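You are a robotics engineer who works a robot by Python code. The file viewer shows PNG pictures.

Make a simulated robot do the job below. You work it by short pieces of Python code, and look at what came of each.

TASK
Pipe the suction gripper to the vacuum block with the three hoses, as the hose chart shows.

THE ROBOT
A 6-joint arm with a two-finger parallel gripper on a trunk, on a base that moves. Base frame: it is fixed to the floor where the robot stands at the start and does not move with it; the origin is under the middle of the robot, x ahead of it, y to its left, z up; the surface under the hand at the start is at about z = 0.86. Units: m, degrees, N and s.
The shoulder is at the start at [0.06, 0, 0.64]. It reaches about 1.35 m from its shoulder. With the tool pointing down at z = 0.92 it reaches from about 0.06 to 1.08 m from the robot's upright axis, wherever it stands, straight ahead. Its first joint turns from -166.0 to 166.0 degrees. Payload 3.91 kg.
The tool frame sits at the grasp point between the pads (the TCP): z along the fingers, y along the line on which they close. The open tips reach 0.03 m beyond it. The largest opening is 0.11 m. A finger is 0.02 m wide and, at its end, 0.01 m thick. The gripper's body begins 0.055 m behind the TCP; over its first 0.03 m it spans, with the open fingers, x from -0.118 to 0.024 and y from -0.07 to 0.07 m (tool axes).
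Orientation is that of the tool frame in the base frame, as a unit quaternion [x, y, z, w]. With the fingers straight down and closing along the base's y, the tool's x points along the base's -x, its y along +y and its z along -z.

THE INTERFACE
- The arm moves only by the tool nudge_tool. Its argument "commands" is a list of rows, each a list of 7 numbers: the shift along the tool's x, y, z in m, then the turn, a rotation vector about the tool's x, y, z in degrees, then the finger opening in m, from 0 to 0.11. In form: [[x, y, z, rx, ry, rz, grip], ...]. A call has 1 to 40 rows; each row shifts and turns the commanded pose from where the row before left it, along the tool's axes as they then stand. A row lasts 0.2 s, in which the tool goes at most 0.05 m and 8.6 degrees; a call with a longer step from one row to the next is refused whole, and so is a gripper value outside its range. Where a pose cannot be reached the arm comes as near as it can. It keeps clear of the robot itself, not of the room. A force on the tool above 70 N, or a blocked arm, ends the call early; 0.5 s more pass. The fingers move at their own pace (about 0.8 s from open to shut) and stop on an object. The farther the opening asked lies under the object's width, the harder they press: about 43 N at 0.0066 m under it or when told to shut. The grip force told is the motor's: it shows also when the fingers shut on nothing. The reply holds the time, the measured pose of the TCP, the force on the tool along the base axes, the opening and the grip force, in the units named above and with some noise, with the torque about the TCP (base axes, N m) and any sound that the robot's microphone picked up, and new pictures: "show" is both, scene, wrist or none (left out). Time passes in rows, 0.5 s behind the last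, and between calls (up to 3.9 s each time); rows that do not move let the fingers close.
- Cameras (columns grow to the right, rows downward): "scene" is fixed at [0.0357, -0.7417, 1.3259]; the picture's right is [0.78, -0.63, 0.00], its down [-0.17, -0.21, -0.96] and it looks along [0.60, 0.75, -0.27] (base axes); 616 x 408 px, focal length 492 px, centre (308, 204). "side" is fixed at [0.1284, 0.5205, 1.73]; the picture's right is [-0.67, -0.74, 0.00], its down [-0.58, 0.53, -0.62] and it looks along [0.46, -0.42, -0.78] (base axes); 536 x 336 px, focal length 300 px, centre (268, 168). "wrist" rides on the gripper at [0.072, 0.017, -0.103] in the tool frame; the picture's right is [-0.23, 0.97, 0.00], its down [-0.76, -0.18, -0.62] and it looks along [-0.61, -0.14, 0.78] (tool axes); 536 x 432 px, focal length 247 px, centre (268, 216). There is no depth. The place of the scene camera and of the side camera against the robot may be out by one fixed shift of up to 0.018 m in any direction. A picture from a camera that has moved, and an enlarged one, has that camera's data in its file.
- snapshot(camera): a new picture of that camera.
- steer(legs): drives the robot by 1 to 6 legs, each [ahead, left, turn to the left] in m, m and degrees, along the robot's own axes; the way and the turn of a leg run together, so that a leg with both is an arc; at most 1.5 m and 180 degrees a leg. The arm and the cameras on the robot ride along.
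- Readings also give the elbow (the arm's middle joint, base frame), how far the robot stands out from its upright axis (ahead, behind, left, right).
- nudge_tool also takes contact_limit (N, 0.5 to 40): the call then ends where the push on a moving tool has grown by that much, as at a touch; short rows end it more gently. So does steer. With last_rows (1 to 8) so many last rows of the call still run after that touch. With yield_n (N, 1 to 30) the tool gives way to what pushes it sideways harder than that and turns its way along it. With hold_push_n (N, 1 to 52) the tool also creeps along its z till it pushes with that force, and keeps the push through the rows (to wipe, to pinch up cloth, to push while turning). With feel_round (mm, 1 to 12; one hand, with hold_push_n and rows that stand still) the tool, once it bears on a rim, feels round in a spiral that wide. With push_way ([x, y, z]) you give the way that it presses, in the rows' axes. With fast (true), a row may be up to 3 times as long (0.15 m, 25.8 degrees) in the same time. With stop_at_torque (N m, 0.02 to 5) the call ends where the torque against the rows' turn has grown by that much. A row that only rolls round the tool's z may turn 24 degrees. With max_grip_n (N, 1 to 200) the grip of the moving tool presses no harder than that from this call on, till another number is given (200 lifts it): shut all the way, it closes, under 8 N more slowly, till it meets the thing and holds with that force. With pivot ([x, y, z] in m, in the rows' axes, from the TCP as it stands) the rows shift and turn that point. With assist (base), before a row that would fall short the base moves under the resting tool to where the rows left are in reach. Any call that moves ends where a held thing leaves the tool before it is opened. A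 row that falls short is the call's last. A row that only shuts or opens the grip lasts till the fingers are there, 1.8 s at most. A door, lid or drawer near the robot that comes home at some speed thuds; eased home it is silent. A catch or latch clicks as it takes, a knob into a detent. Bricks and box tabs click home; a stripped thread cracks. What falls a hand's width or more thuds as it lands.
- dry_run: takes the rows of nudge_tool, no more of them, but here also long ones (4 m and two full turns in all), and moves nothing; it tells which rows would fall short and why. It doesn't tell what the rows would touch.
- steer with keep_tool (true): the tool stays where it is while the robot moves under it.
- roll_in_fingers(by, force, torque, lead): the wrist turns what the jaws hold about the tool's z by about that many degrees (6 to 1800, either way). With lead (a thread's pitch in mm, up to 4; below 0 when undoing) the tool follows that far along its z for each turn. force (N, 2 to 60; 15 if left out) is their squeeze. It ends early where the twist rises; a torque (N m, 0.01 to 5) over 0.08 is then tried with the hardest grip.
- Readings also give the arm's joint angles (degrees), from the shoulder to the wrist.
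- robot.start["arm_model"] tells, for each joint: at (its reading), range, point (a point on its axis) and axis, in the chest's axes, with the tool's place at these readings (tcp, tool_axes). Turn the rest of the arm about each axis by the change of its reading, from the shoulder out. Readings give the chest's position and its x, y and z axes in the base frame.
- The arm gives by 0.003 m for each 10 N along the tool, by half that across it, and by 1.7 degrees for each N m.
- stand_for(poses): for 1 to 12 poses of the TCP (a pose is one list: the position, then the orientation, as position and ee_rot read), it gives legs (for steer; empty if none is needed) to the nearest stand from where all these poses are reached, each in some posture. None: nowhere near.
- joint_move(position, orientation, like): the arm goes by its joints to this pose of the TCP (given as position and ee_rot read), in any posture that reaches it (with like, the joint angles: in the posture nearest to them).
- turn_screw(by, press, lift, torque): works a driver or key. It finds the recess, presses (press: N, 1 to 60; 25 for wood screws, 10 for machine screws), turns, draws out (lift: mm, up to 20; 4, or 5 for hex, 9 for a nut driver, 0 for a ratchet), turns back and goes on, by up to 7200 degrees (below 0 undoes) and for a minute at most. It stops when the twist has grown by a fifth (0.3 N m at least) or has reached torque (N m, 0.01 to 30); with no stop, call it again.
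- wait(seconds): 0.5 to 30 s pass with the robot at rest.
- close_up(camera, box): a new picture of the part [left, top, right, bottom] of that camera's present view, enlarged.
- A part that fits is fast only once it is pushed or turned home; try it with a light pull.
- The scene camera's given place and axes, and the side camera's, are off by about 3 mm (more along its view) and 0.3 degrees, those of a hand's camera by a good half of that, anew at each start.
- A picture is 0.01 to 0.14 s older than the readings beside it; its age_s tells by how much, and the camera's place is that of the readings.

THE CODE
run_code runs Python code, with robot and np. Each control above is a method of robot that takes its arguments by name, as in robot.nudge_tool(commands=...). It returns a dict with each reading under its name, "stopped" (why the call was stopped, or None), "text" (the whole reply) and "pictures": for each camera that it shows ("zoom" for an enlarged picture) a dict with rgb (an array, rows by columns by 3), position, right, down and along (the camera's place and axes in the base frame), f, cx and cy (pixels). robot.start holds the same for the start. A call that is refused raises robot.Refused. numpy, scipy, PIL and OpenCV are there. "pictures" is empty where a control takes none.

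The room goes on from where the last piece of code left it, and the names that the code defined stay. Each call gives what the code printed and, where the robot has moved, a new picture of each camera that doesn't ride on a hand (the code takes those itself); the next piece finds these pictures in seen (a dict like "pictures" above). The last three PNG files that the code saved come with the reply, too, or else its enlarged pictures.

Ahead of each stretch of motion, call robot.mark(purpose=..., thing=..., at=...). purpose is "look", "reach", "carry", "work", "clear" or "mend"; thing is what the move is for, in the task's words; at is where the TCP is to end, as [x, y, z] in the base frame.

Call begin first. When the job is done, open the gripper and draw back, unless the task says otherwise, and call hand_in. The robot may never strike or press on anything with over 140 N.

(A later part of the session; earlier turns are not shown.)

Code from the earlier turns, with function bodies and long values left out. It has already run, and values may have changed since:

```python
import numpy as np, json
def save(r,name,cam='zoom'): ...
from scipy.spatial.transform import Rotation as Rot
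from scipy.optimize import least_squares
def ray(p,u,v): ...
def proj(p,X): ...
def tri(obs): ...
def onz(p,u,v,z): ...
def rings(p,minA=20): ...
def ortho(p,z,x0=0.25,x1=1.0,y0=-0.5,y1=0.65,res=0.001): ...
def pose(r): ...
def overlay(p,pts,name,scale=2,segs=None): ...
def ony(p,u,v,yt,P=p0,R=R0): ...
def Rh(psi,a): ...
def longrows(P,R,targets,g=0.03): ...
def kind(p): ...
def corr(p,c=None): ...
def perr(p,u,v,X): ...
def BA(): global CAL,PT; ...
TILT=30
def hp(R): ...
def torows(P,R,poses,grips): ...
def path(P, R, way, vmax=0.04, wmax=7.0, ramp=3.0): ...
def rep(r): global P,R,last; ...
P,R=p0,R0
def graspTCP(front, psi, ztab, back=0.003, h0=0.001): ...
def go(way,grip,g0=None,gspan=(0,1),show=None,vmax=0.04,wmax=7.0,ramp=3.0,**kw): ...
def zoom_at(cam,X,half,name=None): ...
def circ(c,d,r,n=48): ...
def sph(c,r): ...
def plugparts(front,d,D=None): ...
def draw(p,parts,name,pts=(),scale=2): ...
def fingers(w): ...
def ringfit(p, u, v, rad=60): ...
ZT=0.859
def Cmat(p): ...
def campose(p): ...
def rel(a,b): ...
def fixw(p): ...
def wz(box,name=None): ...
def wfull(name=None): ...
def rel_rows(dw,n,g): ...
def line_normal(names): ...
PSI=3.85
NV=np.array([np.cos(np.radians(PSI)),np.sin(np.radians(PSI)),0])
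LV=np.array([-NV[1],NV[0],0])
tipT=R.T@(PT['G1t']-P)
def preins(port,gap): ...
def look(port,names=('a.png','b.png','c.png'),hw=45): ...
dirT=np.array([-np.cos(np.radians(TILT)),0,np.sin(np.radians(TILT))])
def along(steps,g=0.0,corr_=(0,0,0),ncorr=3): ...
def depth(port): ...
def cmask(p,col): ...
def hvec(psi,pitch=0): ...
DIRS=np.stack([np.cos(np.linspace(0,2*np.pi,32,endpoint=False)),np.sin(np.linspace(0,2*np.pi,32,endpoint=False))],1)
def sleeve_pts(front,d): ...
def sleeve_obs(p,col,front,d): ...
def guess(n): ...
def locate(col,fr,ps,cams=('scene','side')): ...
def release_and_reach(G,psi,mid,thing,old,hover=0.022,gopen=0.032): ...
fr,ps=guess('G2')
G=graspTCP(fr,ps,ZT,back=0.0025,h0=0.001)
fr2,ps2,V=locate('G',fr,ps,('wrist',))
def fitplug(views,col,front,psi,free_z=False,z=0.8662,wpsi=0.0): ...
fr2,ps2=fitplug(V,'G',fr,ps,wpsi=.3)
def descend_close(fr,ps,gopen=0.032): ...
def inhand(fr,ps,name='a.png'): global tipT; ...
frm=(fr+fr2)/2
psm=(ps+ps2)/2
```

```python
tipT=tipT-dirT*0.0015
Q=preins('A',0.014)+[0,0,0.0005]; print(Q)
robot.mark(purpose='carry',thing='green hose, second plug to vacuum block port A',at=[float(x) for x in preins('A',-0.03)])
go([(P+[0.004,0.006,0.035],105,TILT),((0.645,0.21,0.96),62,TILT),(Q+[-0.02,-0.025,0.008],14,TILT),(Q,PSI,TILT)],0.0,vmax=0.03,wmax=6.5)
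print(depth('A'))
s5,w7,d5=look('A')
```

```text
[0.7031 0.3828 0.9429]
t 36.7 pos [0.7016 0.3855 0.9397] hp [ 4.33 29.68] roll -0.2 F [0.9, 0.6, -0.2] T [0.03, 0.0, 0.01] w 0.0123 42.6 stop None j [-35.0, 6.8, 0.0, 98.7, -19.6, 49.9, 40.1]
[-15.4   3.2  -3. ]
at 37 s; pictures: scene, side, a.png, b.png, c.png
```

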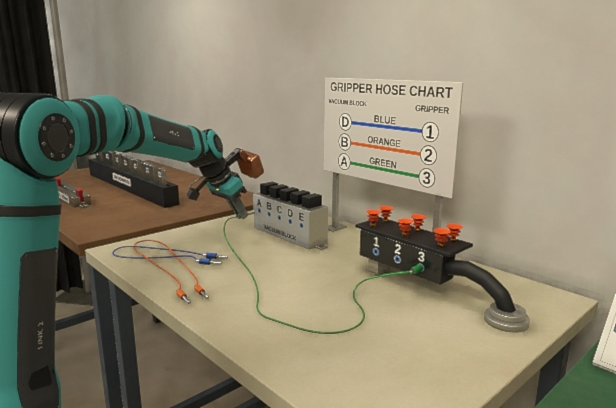

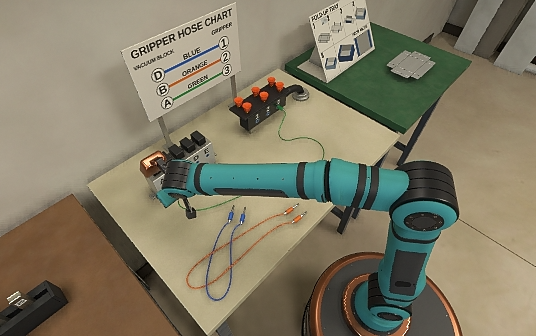

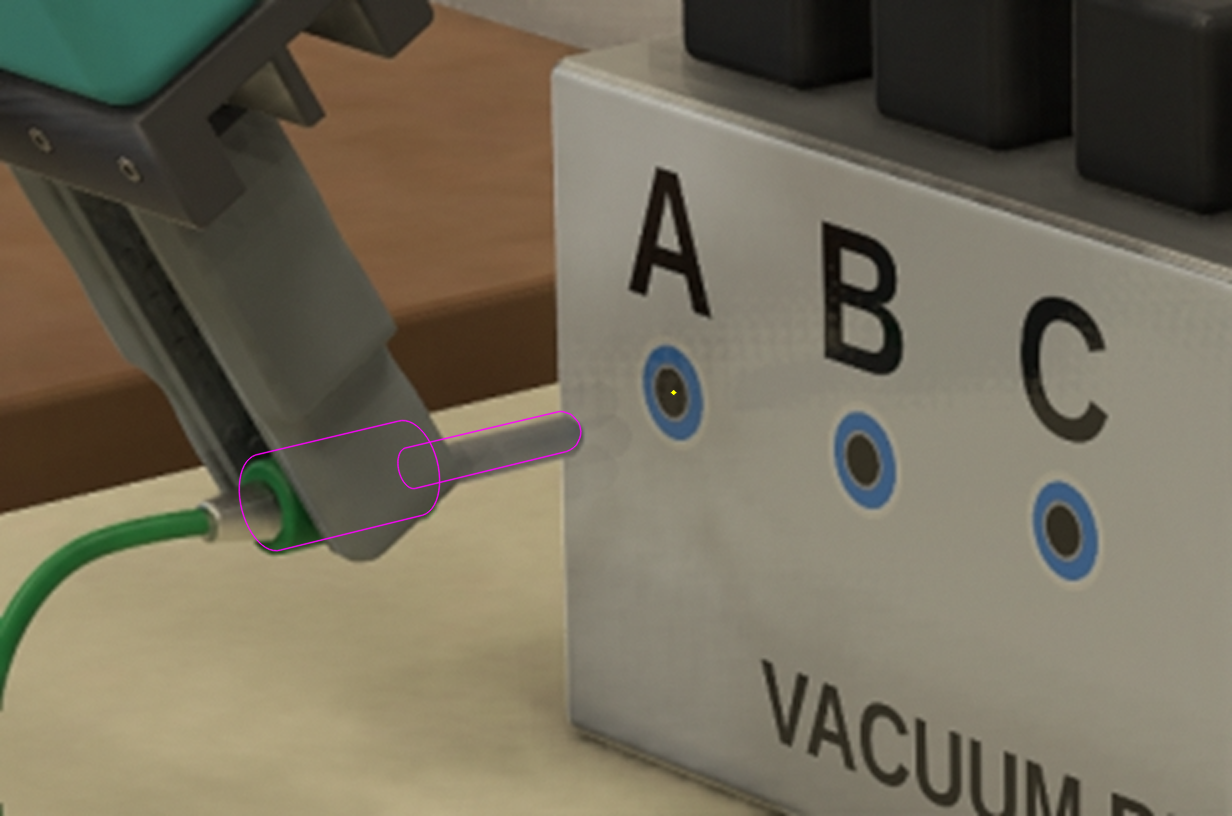

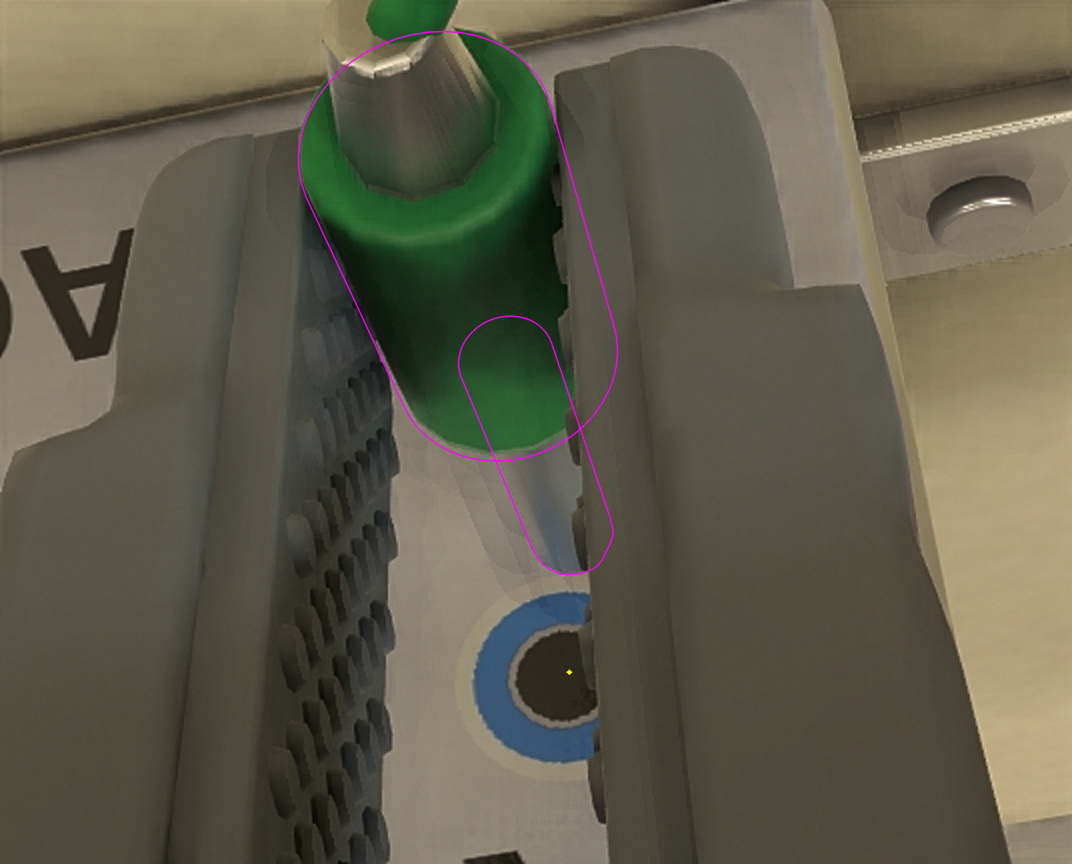

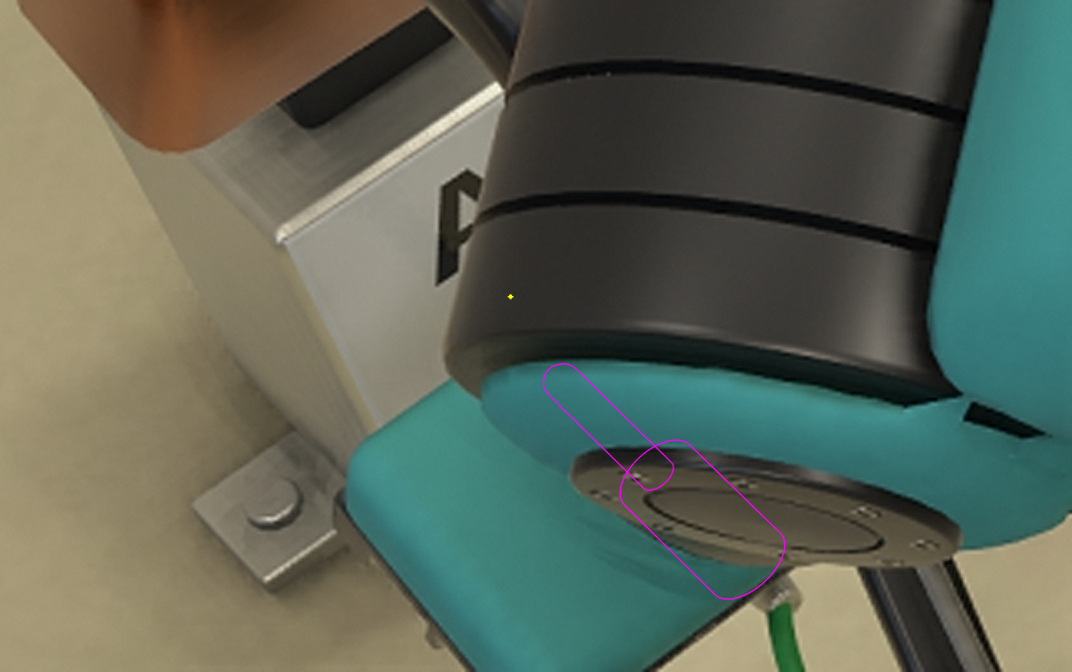

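```python
Pc,Rc=P.copy(),R.copy()
def nudge(rows,gain=0.35,**kw):
    global Pc,Rc
    r=rep(robot.nudge_tool(commands=rows,**kw))
    for row in rows: Pc=Pc+Rc@np.array(row[:3]); Rc=Rc@Rot.from_rotvec(row[3:6],degrees=True).as_matrix()
    if r['stopped']: Pc=P.copy()
    elif np.linalg.norm(r['wrist_force'])<1.8:
        print('   meas-cmd',np.round((P-Pc)*1e3,1),Rot.from_matrix(R@Rc.T).as_rotvec(degrees=True).round(2))
        Pc=Pc+gain*(P-Pc); Rc=Rot.from_rotvec(gain*Rot.from_matrix(R@Rc.T).as_rotvec()).as_matrix()@Rc
    return r
def go(way,grip,vmax=0.04,wmax=7.0,ramp=3.0,extra=[],**kw):
    poses=path(Pc,Rc,way,vmax,wmax,ramp); rows=torows(Pc,Rc,poses,[grip]*len(poses))+extra; assert len(rows)<=40,len(rows)
    return nudge(rows,**kw)
def along(steps,g=0.0,corr_=(0,0,0),ncorr=3):
    rows=[]
    for i,s in enumerate(steps):
        v=Rc.T@(NV*s+(np.array(corr_)/ncorr if i<ncorr else 0)); rows.append([float(v[0]),float(v[1]),float(v[2]),0,0,0,g])
    return rows
def enter(port,gap,lat,up,thing):
    # lat, up: the correction in mm; ends 12 mm deep
    robot.mark(purpose='work',thing=thing,at=[float(x) for x in preins(port,-0.03)])
    a=(gap-3)/1e3
    nudge(along([a*.2,a*.3,a*.27,a*.23]+[.0015]*4+[.002,.002,.0025,.0025],corr_=(LV*lat+[0,0,up])/1e3),contact_limit=6)
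    print(depth(port))
enter('A',15.4,-3.5,3.5,'green hose, plug into vacuum block port A')
s5,w7,d5=look('A',('a.png','b.png','x.png'))
```

```text
t 39.6 pos [0.7267 0.3831 0.9446] hp [ 4.36 29.79] roll -0.09 F [-3.6, 1.0, -1.5] T [0.03, 0.16, 0.14] w 0.0123 43.5 stop None j [-33.5, 8.6, 0.0, 96.1, -18.4, 50.1, 37.8]
[ 9.5 -0.8  2. ]
at 40 s; pictures: scene, side, a.png, b.png, x.png
```

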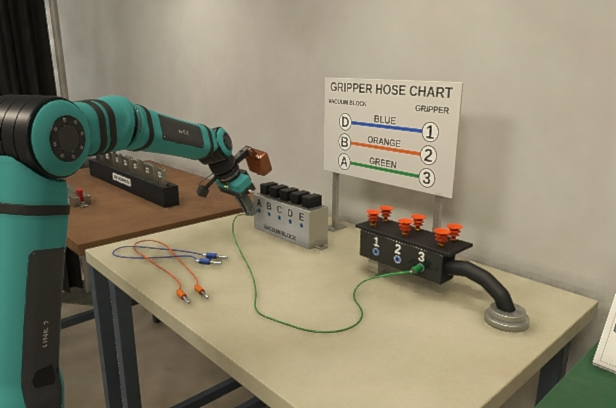

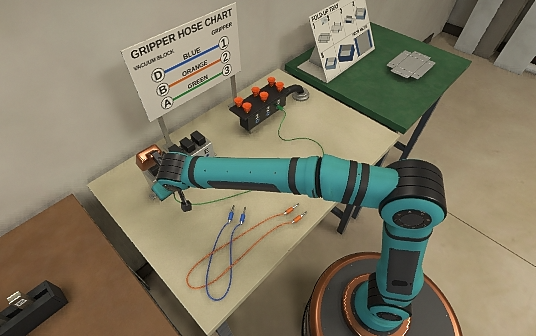

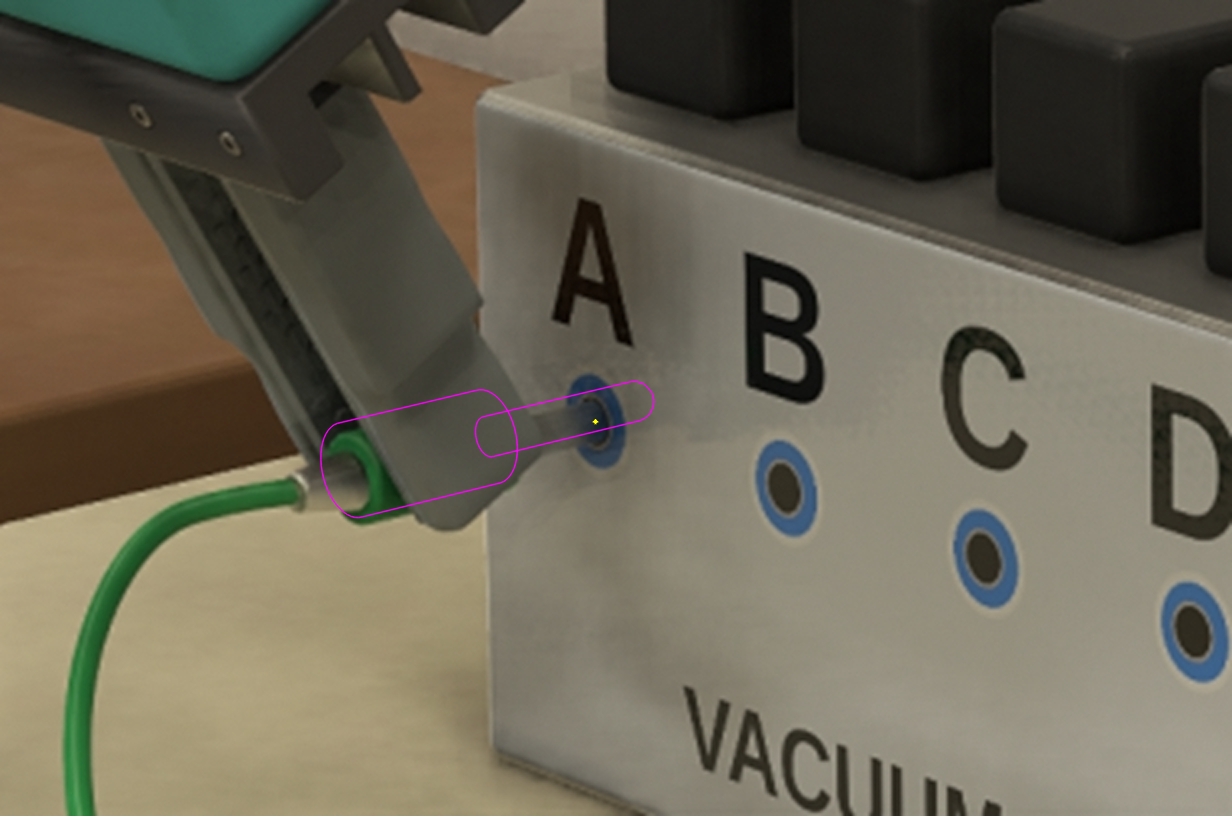

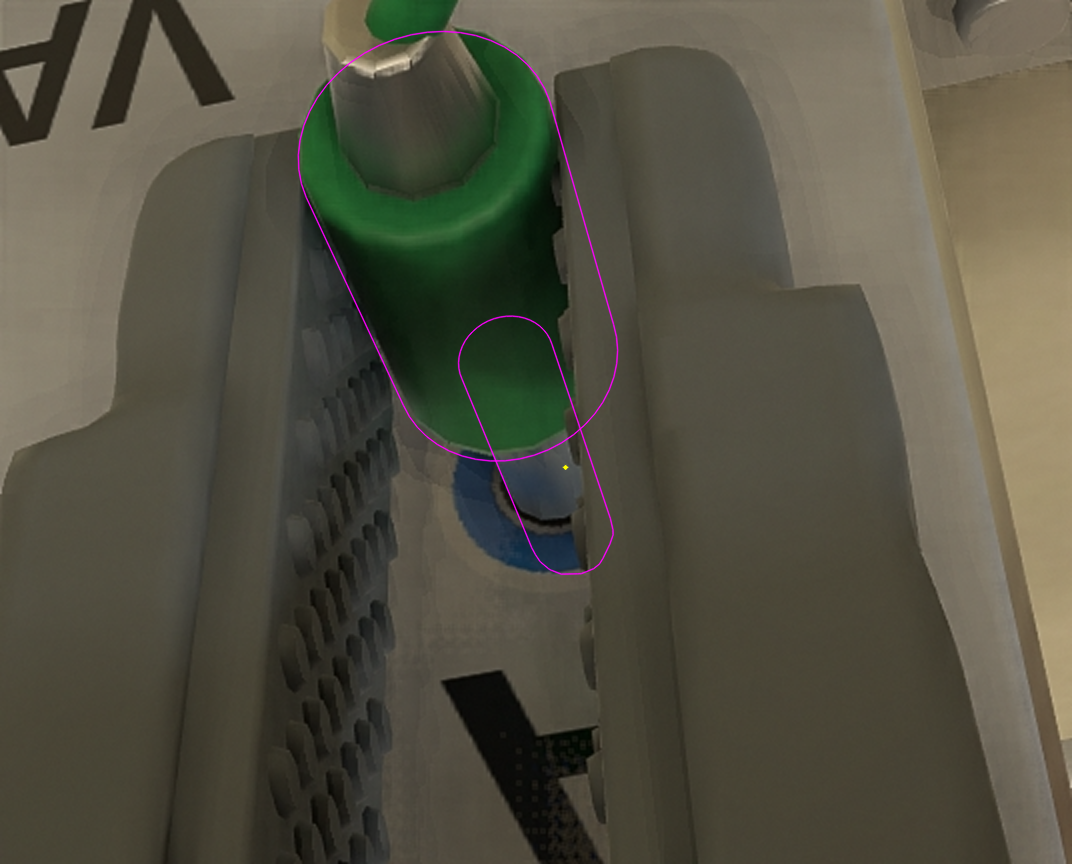

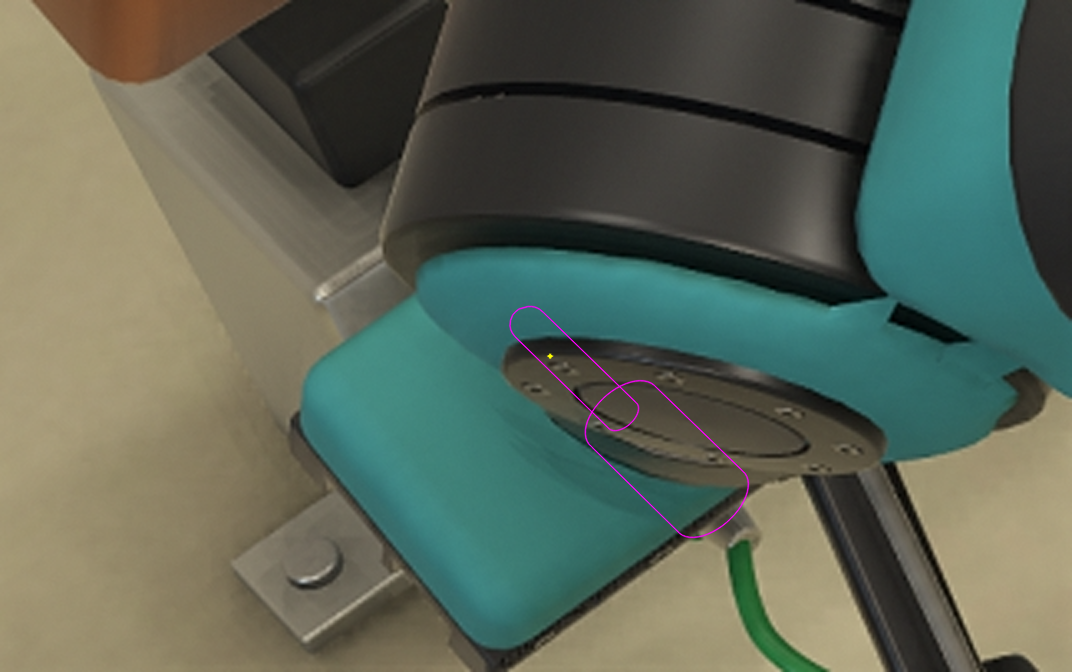

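```python
def home(port):
    F=-np.array(last['wrist_force'])@NV
    dc=(Pc+Rc@tipT-PT[port])@NV*1e3; dm=depth(port)[0]+max(F,0)/3.8; d0=(dc+dm)/2; print('cmd depth',dc,dm)
    rest=(35.5-d0)/1e3; n=int(np.ceil((rest-.003)/.002))
    r=nudge(along([(rest-.003)/n]*n+[.0013,.001,.0007,0,0]),contact_limit=28); print(depth(port))
    F=-np.array(r['wrist_force'])@NV
    if 'snap' in r['text'] and F>8 and not r['stopped']:
        b=(F+4.5)/3.75/1e3
        nudge(along([-b*.35,-b*.35,-b*.2,-b*.1,0,0])); print(depth(port))
    return zoom_at('wrist',P+R@(tipT-dirT*.02),50,'a.png')
w=home('A')
```

```text
cmd depth 11.98742276238158 10.427560813530311
t 42.9 pos [0.7468 0.3844 0.9451] hp [ 4.36 28.74] roll -0.05 F [-25.3, 1.8, -5.0] T [0.06, 0.59, 0.08] w 0.0123 43.4 stop None j [-32.5, 10.5, 0.0, 93.4, -16.9, 51.3, 36.0]
   ['mean force: [-24.6, 2.17, -4.92]', 'heard: snap']
[29.2 -0.8  1.5]
t 44.2 pos [0.7461 0.3846 0.9444] hp [ 4.42 29.8 ] roll 0.13 F [0.9, 5.5, -3.2] T [0.08, 0.17, 0.17] w 0.0123 43.2 stop None j [-32.8, 10.0, 0.0, 94.2, -17.7, 50.1, 36.6]
   ['mean force: [0.05, 5.43, -3.88]']
[29.  -0.4  1.8]
at 44 s; pictures: scene, side, a.png
```

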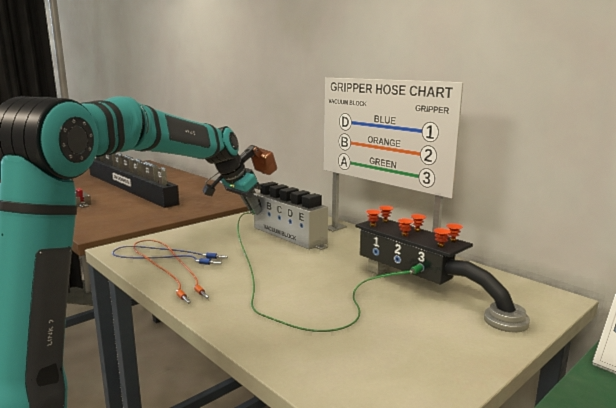

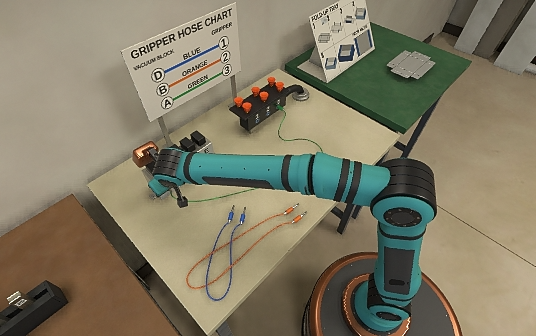

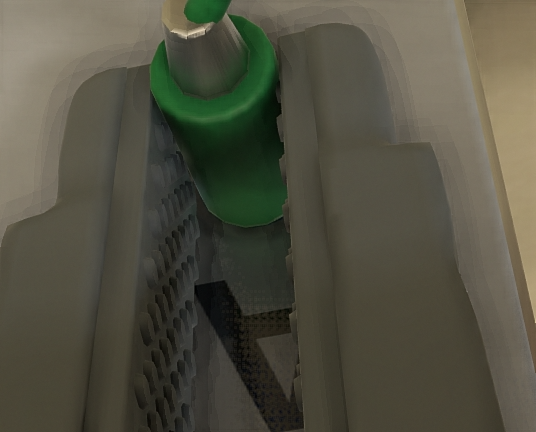

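```python
nudge(along([-.0008,-.0007,0,0],corr_=[0,0.001,-0.0008],ncorr=2)); print(depth('A'))
w=zoom_at('wrist',P+R@(tipT-dirT*.02),50,'a.png')
Zs=robot.close_up(camera='scene',box=[100,215,280,315]);save(Zs,'b.png');
```

```text
t 45.1 pos [0.7457 0.3849 0.9439] hp [ 4.36 30.41] roll -0.12 F [8.1, 1.4, -1.1] T [0.05, -0.17, 0.05] w 0.0123 43.4 stop None j [-33.0, 9.9, 0.0, 94.5, -18.7, 49.6, 37.5]
   ['mean force: [8.36, 2.69, -0.78]']
[28.9 -0.3  1.9]
at 45 s; pictures: scene, side, a.png, b.png
```

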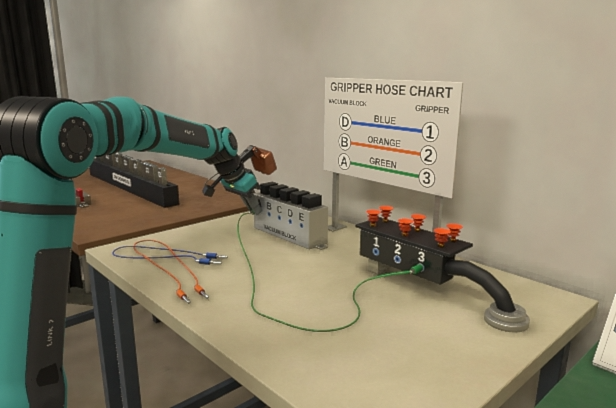

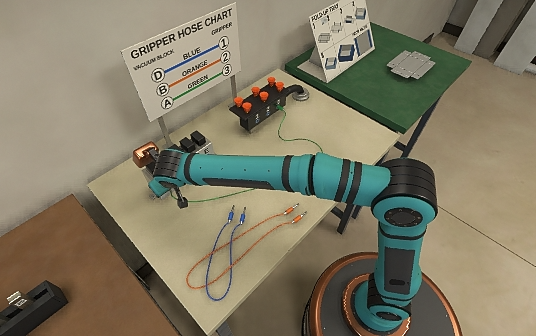

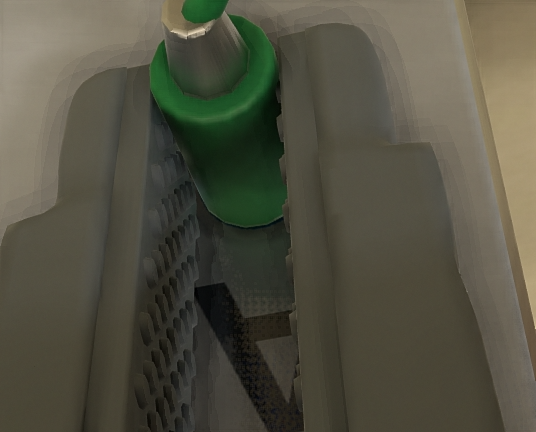

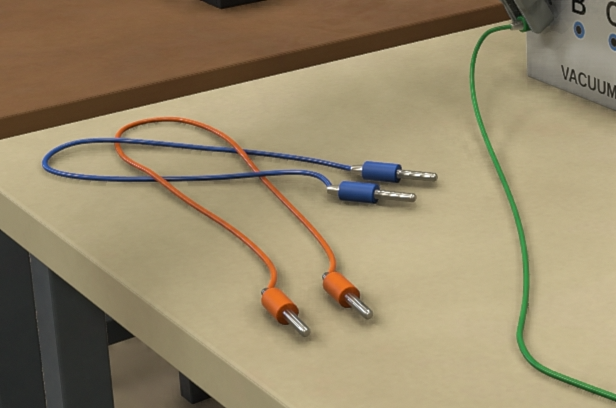

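```python
def release_and_reach(G,psi,mid,thing,old,hover=0.022,gopen=0.032):
    robot.mark(purpose='clear',thing=old,at=[float(x) for x in P-NV*0.025+[0,0,0.035]])
    nudge([[0,0,0,0,0,0,gopen]])
    robot.mark(purpose='reach',thing=thing,at=[float(x) for x in G])
    go([(P-NV*0.025+[0,0,0.035],PSI,TILT)]+mid+[(G+[0,0,hover],psi,TILT)],gopen,vmax=0.04,wmax=7.5)
print(guess('B1'))
fr,ps,V=locate('B',*guess('B1'))
fr0,ps0=guess('B1')
if np.linalg.norm(fr-fr0)<0.003:
    fr,ps=fr0,ps0; G=graspTCP(fr,ps,ZT,back=0.0027,h0=0.001)
    release_and_reach(G,ps,[((0.62,0.335,0.975),-30,TILT)],'blue hose, first plug','green hose, plug in vacuum block port A')
    fr2,ps2,V=locate('B',fr,ps,('wrist',))
    zoom_at('scene',PT['A']-NV*.01,30,'b.png');
```

```text
(array([0.5678, 0.2728, 0.8665]), np.float64(-50.054968212413876))
front [0.567  0.2729 0.8662] psi -56.4 pitch 0.0 rms 0.33
front [0.568  0.2729 0.8662] psi -50.9 pitch 0.0 rms 0.20
front [0.5678 0.273  0.8662] psi -51.8 pitch 0.0 rms 0.34
t 46.5 pos [0.7462 0.3858 0.9437] hp [ 4.19 30.26] roll -0.3 F [0.4, 0.3, -1.0] T [-0.01, 0.0, -0.03] w 0.0325 0.0 stop None j [-33.0, 10.1, 0.0, 94.3, -18.7, 50.0, 37.6]
   ['mean force: [-0.2, -0.65, -0.75]']
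   meas-cmd [ 2.2 -0.   1.3] [-0.06 -0.59 -0.14]
t 49.3 pos [0.5503 0.2941 0.9152] hp [-49.9   30.15] roll 0.35 F [-0.2, -0.2, 0.5] T [0.0, -0.02, 0.0] w 0.0325 0.1 stop None j [-41.4, -1.6, 0.0, 111.2, -31.5, 73.5, 101.5]
   meas-cmd [-0.6  1.1  2.2] [ 0.11 -0.36  0.15]
front [0.5696 0.2717 0.8662] psi -51.9 pitch 0.0 rms 0.28
at 49 s; pictures: scene, side, a.png, b.png
```

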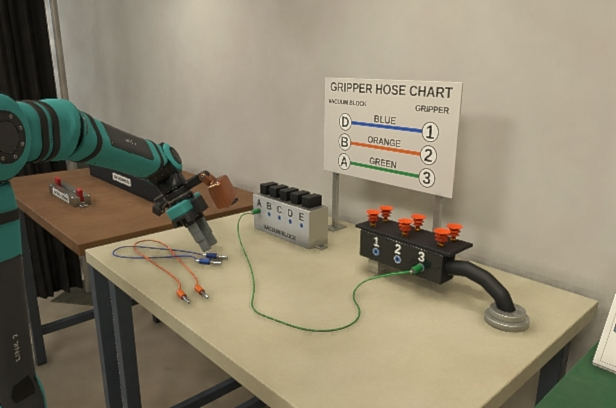

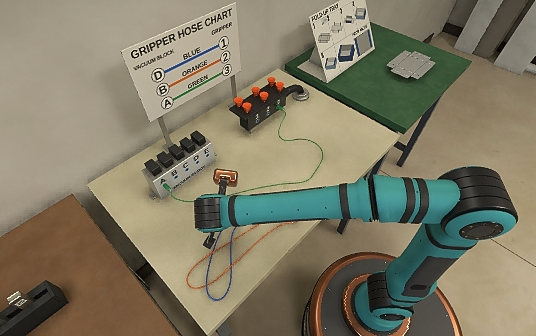

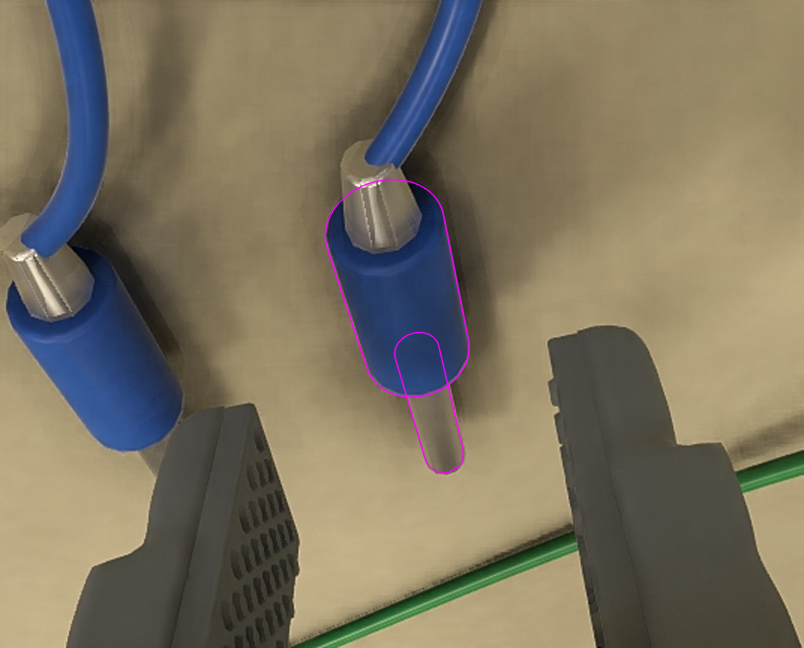

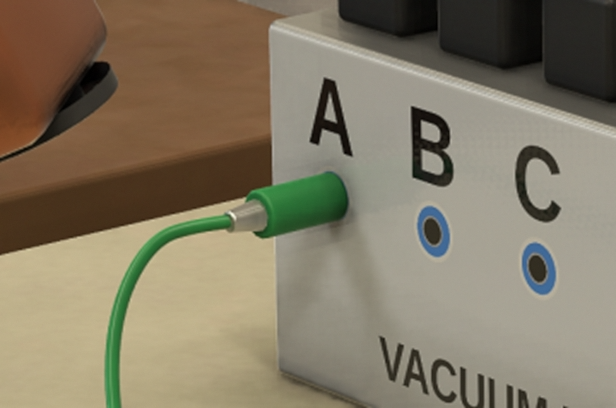

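```python
def descend_close(fr,ps,pitch=0,gopen=0.032):
    global Pc
    G=graspTCP(fr,ps,ZT,back=0.0027,h0=0.0012)
    Pc=Pc+0.8*(P-Pc)
    print('aim',G); go([(G,ps,TILT+pitch)],gopen,vmax=0.007,ramp=2,extra=[[0,0,0,0,0,0,gopen],[0,0,0,0,0,0,0.0]])
frm=(fr+fr2)/2; psm=(ps+ps2)/2
descend_close(frm,psm,-1.0)
def inhand(fr,ps,col,pitch=0):
    global tipT,dirT
    dirT=R.T@hvec(ps,pitch); dirT[1]=0; dirT/=np.linalg.norm(dirT)
    fT=R.T@(fr-P); print('front',fT,'dir angle',np.degrees(np.arctan2(dirT[2],-dirT[0]))); fT[1]=0
    w=zoom_at('wrist',P+R@(fT-dirT*.005),50)
    # slide along the axis till the sleeve's front edge fits
    q,h,sc=sleeve_obs(w,col,P+R@fT,R@dirT)
    e=proj(q,P+R@(fT+dirT*.005))-proj(q,P+R@fT); e/=np.linalg.norm(e); use=(DIRS@np.array([-.2,.98])>0.92)
    s=least_squares(lambda x:((proj(q,sleeve_pts(P+R@(fT+dirT*x[0]/1e3),R@dirT))@DIRS.T).max(0)-h)[use],[0.]).x[0]
    print('axial shift',s); tipT=fT+dirT*(.03+s/1e3); print('tipT',tipT)
    tip=P+R@tipT; dd=R@dirT; parts=plugparts(tip-dd*.03,dd); draw(w,parts,'a.png',scale=1.5)
    sv=zoom_at('scene',tip-dd*.03,30); draw(sv,parts,'b.png',scale=1.5)
inhand(np.array([frm[0],frm[1],0.8662]),psm,'B',-1.0)
```

```text
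aim [0.5521 0.2927 0.8912]
t 51.4 pos [0.5518 0.2917 0.8919] hp [-50.91  28.69] roll -0.2 F [0.1, 0.4, 1.2] T [0.0, -0.02, 0.03] w 0.012 43.4 stop None j [-40.6, -0.8, 0.0, 112.6, -30.4, 71.8, 102.2]
   ['mean force: [0.46, 0.24, 1.87]']
   meas-cmd [-0.3 -1.   0.7] [0.12 0.35 0.07]
front [-0.0102  0.0009  0.0349] dir angle 29.690439411752074
axial shift 1.0532428759252763
tipT [-0.0372  0.      0.0503]
at 51 s; pictures: scene, side, a.png, b.png
```

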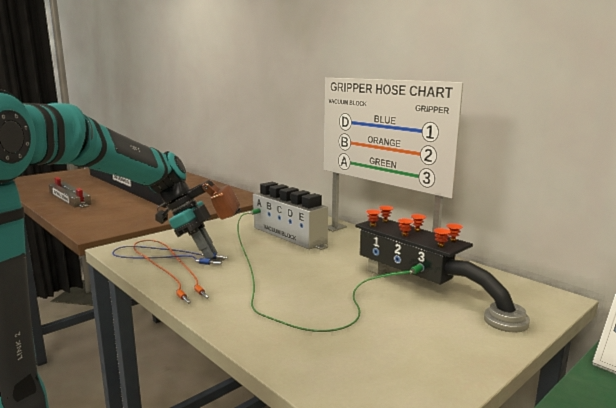

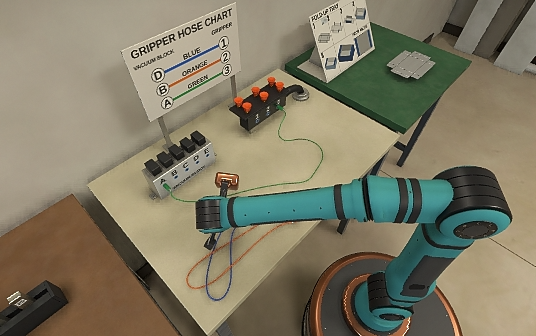

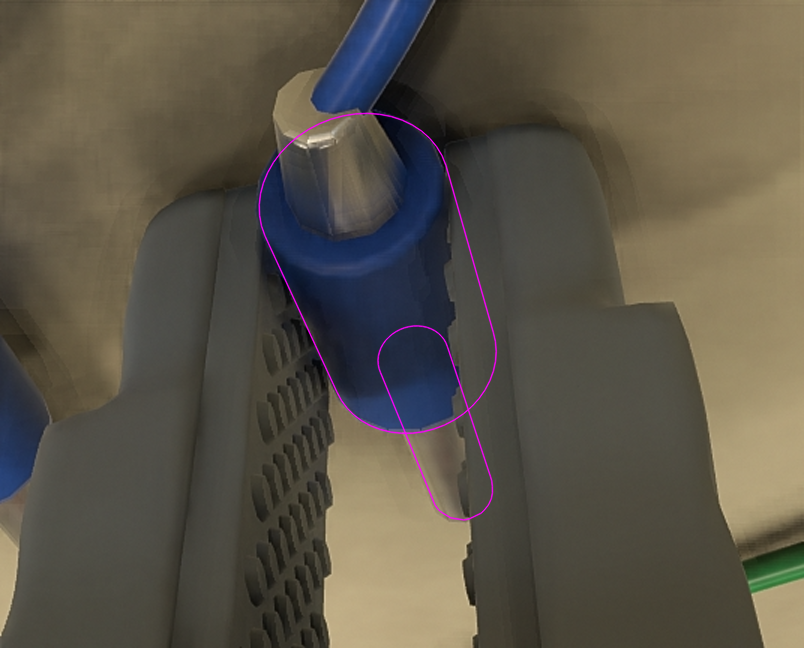

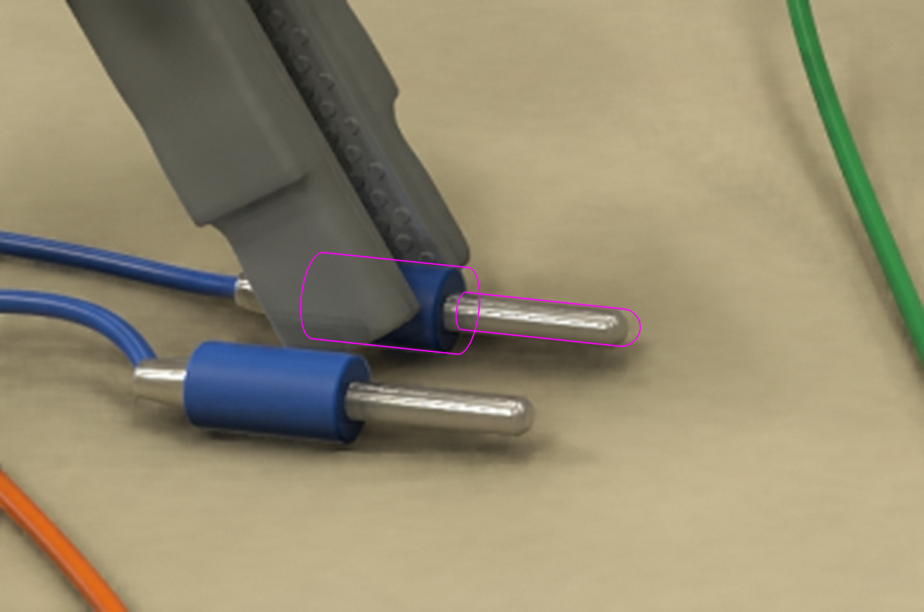

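```python
UP=np.array([-.5,0,-.866])
tipT=tipT-dirT*0.0016+UP*0.0008
Q=preins('D',0.014)+[0,0,0.0005]; print(Q)
robot.mark(purpose='carry',thing='blue hose, first plug to vacuum block port D',at=[float(x) for x in preins('D',-0.03)])
go([(P+[0.008,-0.004,0.028],-46,TILT),((0.645,0.255,0.946),-10,TILT),(Q,PSI,TILT)],0.0,vmax=0.025,wmax=6.0)
print(depth('D'))
def look2(port,hw=45):
    tip=P+R@tipT; dd=R@dirT; parts=plugparts(tip-dd*.03,dd); mid=(tip+PT[port])/2
    ring=[circ(PT[port],NV,.0066)]
    s=zoom_at('scene',mid-NV*.012,30); draw(s,parts,'a.png',[PT[port]])
    w=zoom_at('wrist',P+R@(tipT-dirT*.02),50); draw(w,parts+ring,'b.png',[PT[port]])
    return s,w
s5,w7=look2('D')
```

```text
[0.712  0.2478 0.9428]
t 54.5 pos [0.7111 0.2456 0.9428] hp [ 3.5  30.01] roll -0.23 F [-0.3, 0.7, -1.1] T [0.02, 0.0, 0.0] w 0.0119 43.0 stop None j [-23.6, 1.0, 0.0, 105.2, -13.9, 46.0, 27.2]
   meas-cmd [-0.9 -2.2 -0. ] [-0.22 -0.03 -0.35]
[-15.1  -2.6   0.5]
at 55 s; pictures: scene, side, a.png, b.png
```

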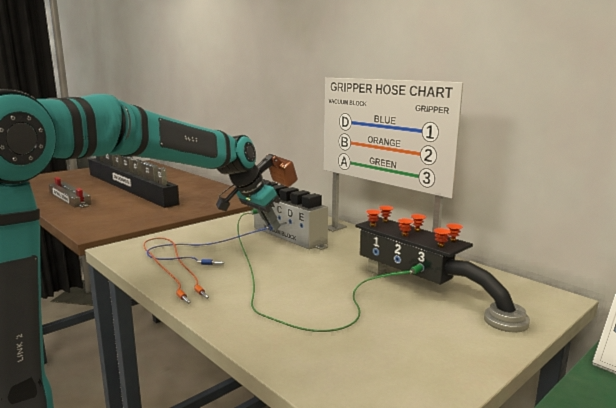

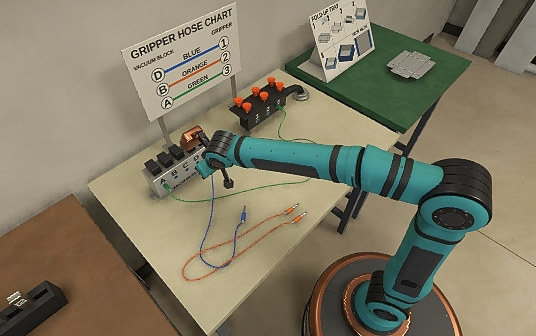

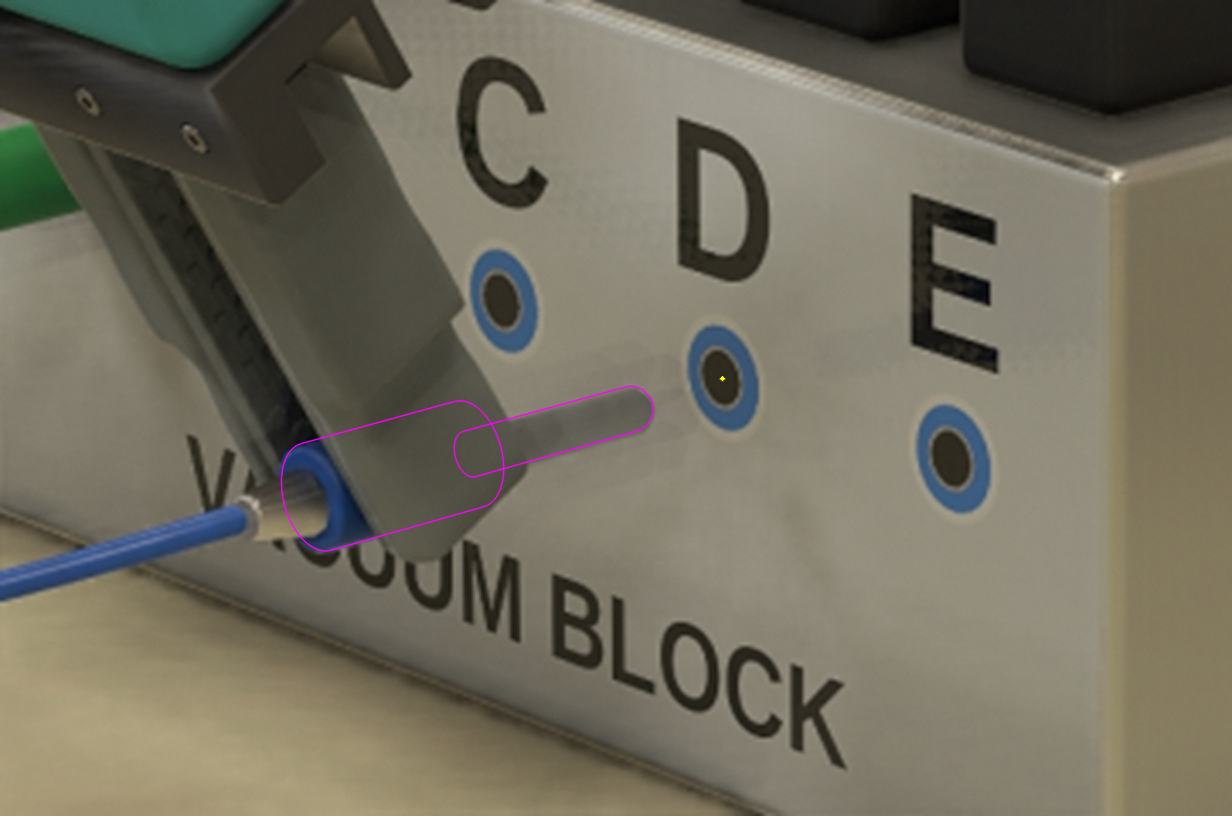

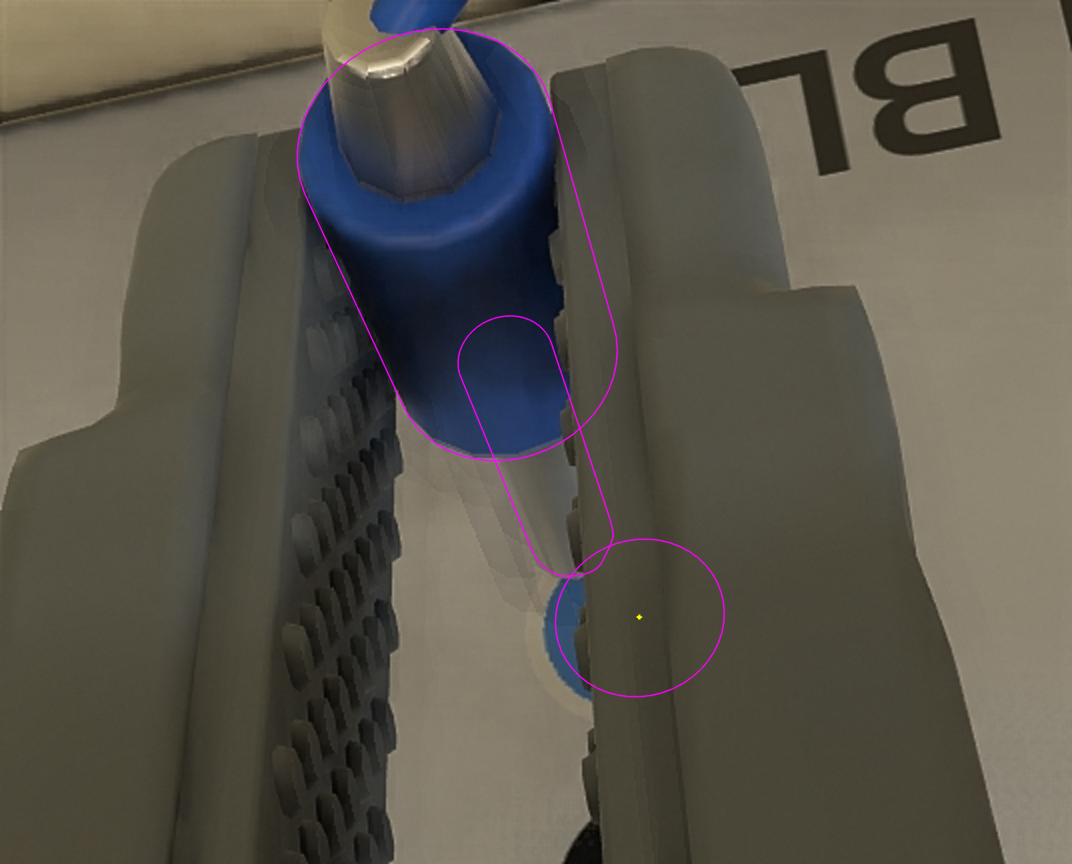

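```python
def home(port):
    F=-np.array(last['wrist_force'])@NV
    dc=(Pc+Rc@tipT-PT[port])@NV*1e3; dm=depth(port)[0]+max(F,0)/3.5; d0=(dc+dm)/2; print('cmd depth',dc,dm)
    rest=(35.5-d0)/1e3; n=int(np.ceil((rest-.003)/.002))
    r=nudge(along([(rest-.003)/n]*n+[.0013,.001,.0007,0,0]),contact_limit=28); print(depth(port))
    Fv=np.array(r['wrist_force']); F=-Fv@NV
    if 'snap' in r['text'] and F>8 and not r['stopped']:
        b=(F+5.5)/3.5/1e3
        nudge(along([-b*.35,-b*.35,-b*.2,-b*.1,0,0])); print(depth(port))
    return zoom_at('wrist',P+R@(tipT-dirT*.02),50,'a.png')
enter('D',15.1,1.9,-0.2,'blue hose, plug into vacuum block port D')
if not last['stopped'] and depth('D')[0]>7: w=home('D')
else: look2('D')
Zd=robot.close_up(camera='side',box=[170,170,320,310]);save(Zd,'b.png');
```

```text
t 57.3 pos [0.7371 0.2497 0.942 ] hp [ 3.56 29.8 ] roll 0.0 F [-3.8, -0.7, 2.2] T [-0.03, 0.05, 0.02] w 0.0119 43.7 stop None j [-23.0, 3.5, 0.0, 102.5, -13.4, 46.2, 26.3]
[11.  -0.1 -0.5]
cmd depth 12.721384102850902 12.09669302799412
t 60.6 pos [0.7561 0.2501 0.9439] hp [ 3.5  29.07] roll -0.2 F [-20.1, -3.0, 2.8] T [-0.1, 0.47, -0.03] w 0.012 43.2 stop None j [-22.3, 5.6, 0.0, 99.9, -12.6, 47.4, 25.1]
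   ['mean force: [-19.92, -3.04, 3.67]', 'heard: snap']
[29.7 -1.1  0.6]
t 61.9 pos [0.7556 0.25   0.9435] hp [ 3.67 30.27] roll -0.04 F [4.1, -1.1, 2.2] T [-0.04, -0.13, 0.0] w 0.012 42.8 stop None j [-22.5, 5.0, 0.0, 100.7, -13.3, 46.0, 25.7]
   ['mean force: [3.21, -0.51, 4.2]']
[29.7 -1.   1.4]
at 62 s; pictures: scene, side, a.png, b.png
```

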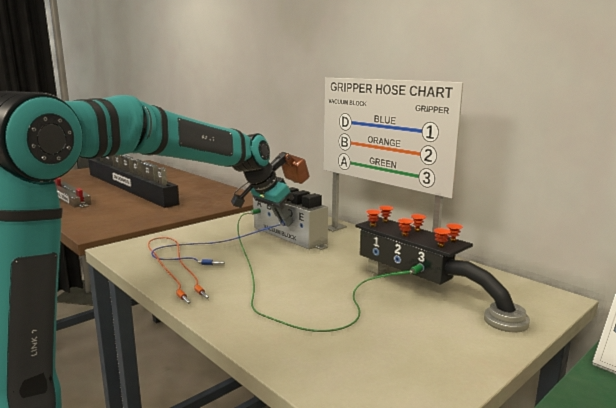

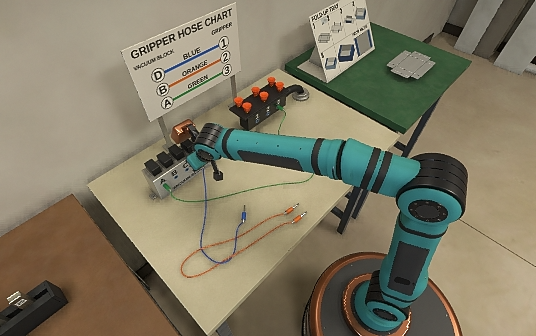

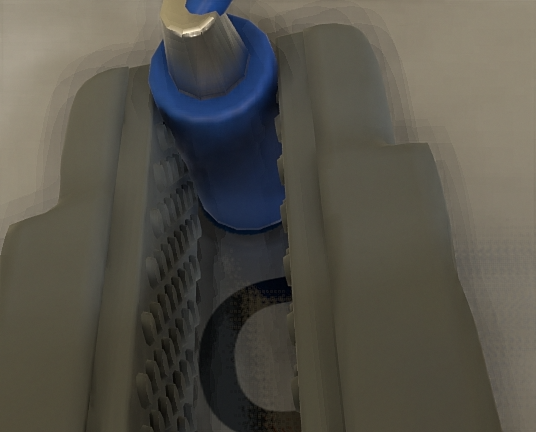

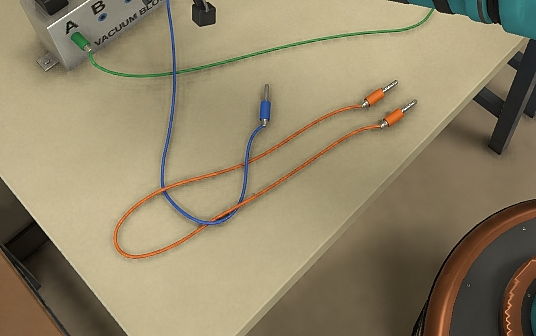

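```python
print(guess('B2'))
fr,ps,V=locate('B',*guess('B2'))
fr,ps=fitplug(V,'B',fr,ps,free_z=True)
```

```text
(array([0.5367, 0.2483, 0.8668]), np.float64(-50.35892279669587))
front [0.5404 0.2429 0.8662] psi -47.0 pitch 0.0 rms 0.40
front [0.5411 0.2425 0.8662] psi -44.1 pitch 0.0 rms 0.23
front [0.5408 0.2427 0.8662] psi -44.7 pitch 0.0 rms 0.40
front [0.5405 0.243  0.8674] psi -42.1 pitch 1.6 rms 0.52
at 62 s; pictures: a.png, b.png
```

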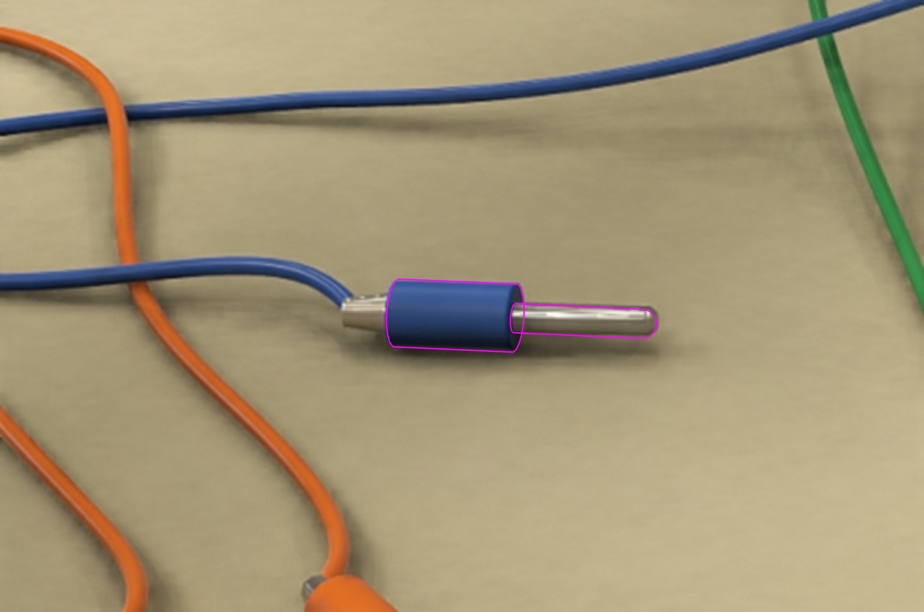

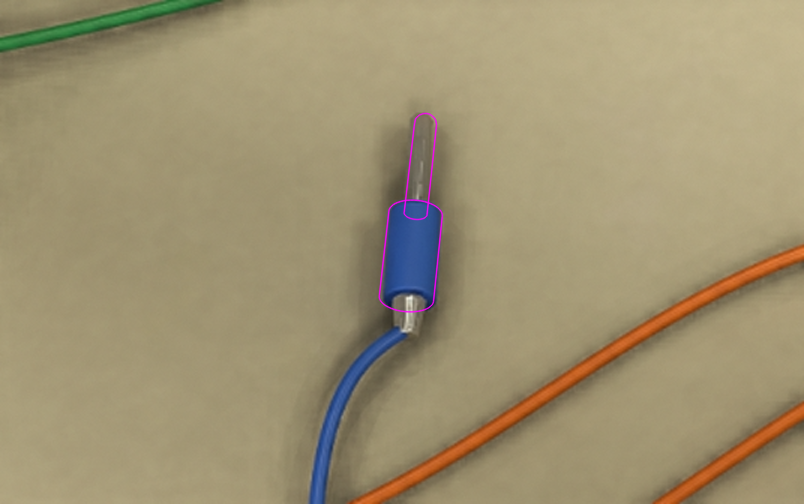

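```python
fr=np.array([0.5408,0.2427,0.8665]);ps=-43.7
G=graspTCP(fr,ps,ZT,back=0.0027,h0=0.001)
release_and_reach(G,ps,[((0.60,0.253,0.972),-25,TILT)],'blue hose, second plug','blue hose, plug in vacuum block port D')
fr2,ps2,V=locate('B',fr,ps,('wrist',))
zoom_at('scene',PT['D']-NV*.01+LV*.03,40,'b.png');
```

```text
t 63.0 pos [0.7558 0.2509 0.9425] hp [ 3.59 30.27] roll 0.1 F [-0.9, 0.0, 0.3] T [-0.06, 0.0, 0.05] w 0.0318 0.1 stop None j [-22.4, 5.0, 0.0, 100.7, -13.1, 46.0, 25.7]
   ['mean force: [0.02, -0.28, 0.2]']
   meas-cmd [ 1.5 -0.9 -0.1] [ 0.19 -0.26 -0.14]
t 65.6 pos [0.5207 0.2595 0.9115] hp [-43.71  30.24] roll 0.27 F [-0.1, 0.2, -0.7] T [0.01, 0.03, -0.02] w 0.0318 0.1 stop None j [-40.7, -7.0, 0.0, 116.9, -32.3, 69.7, 95.8]
   meas-cmd [-1.  -1.4 -1.5] [ 0.03 -0.36 -0.01]
front [0.542  0.2424 0.8662] psi -42.8 pitch 0.0 rms 0.36
at 66 s; pictures: scene, side, a.png, b.png
```

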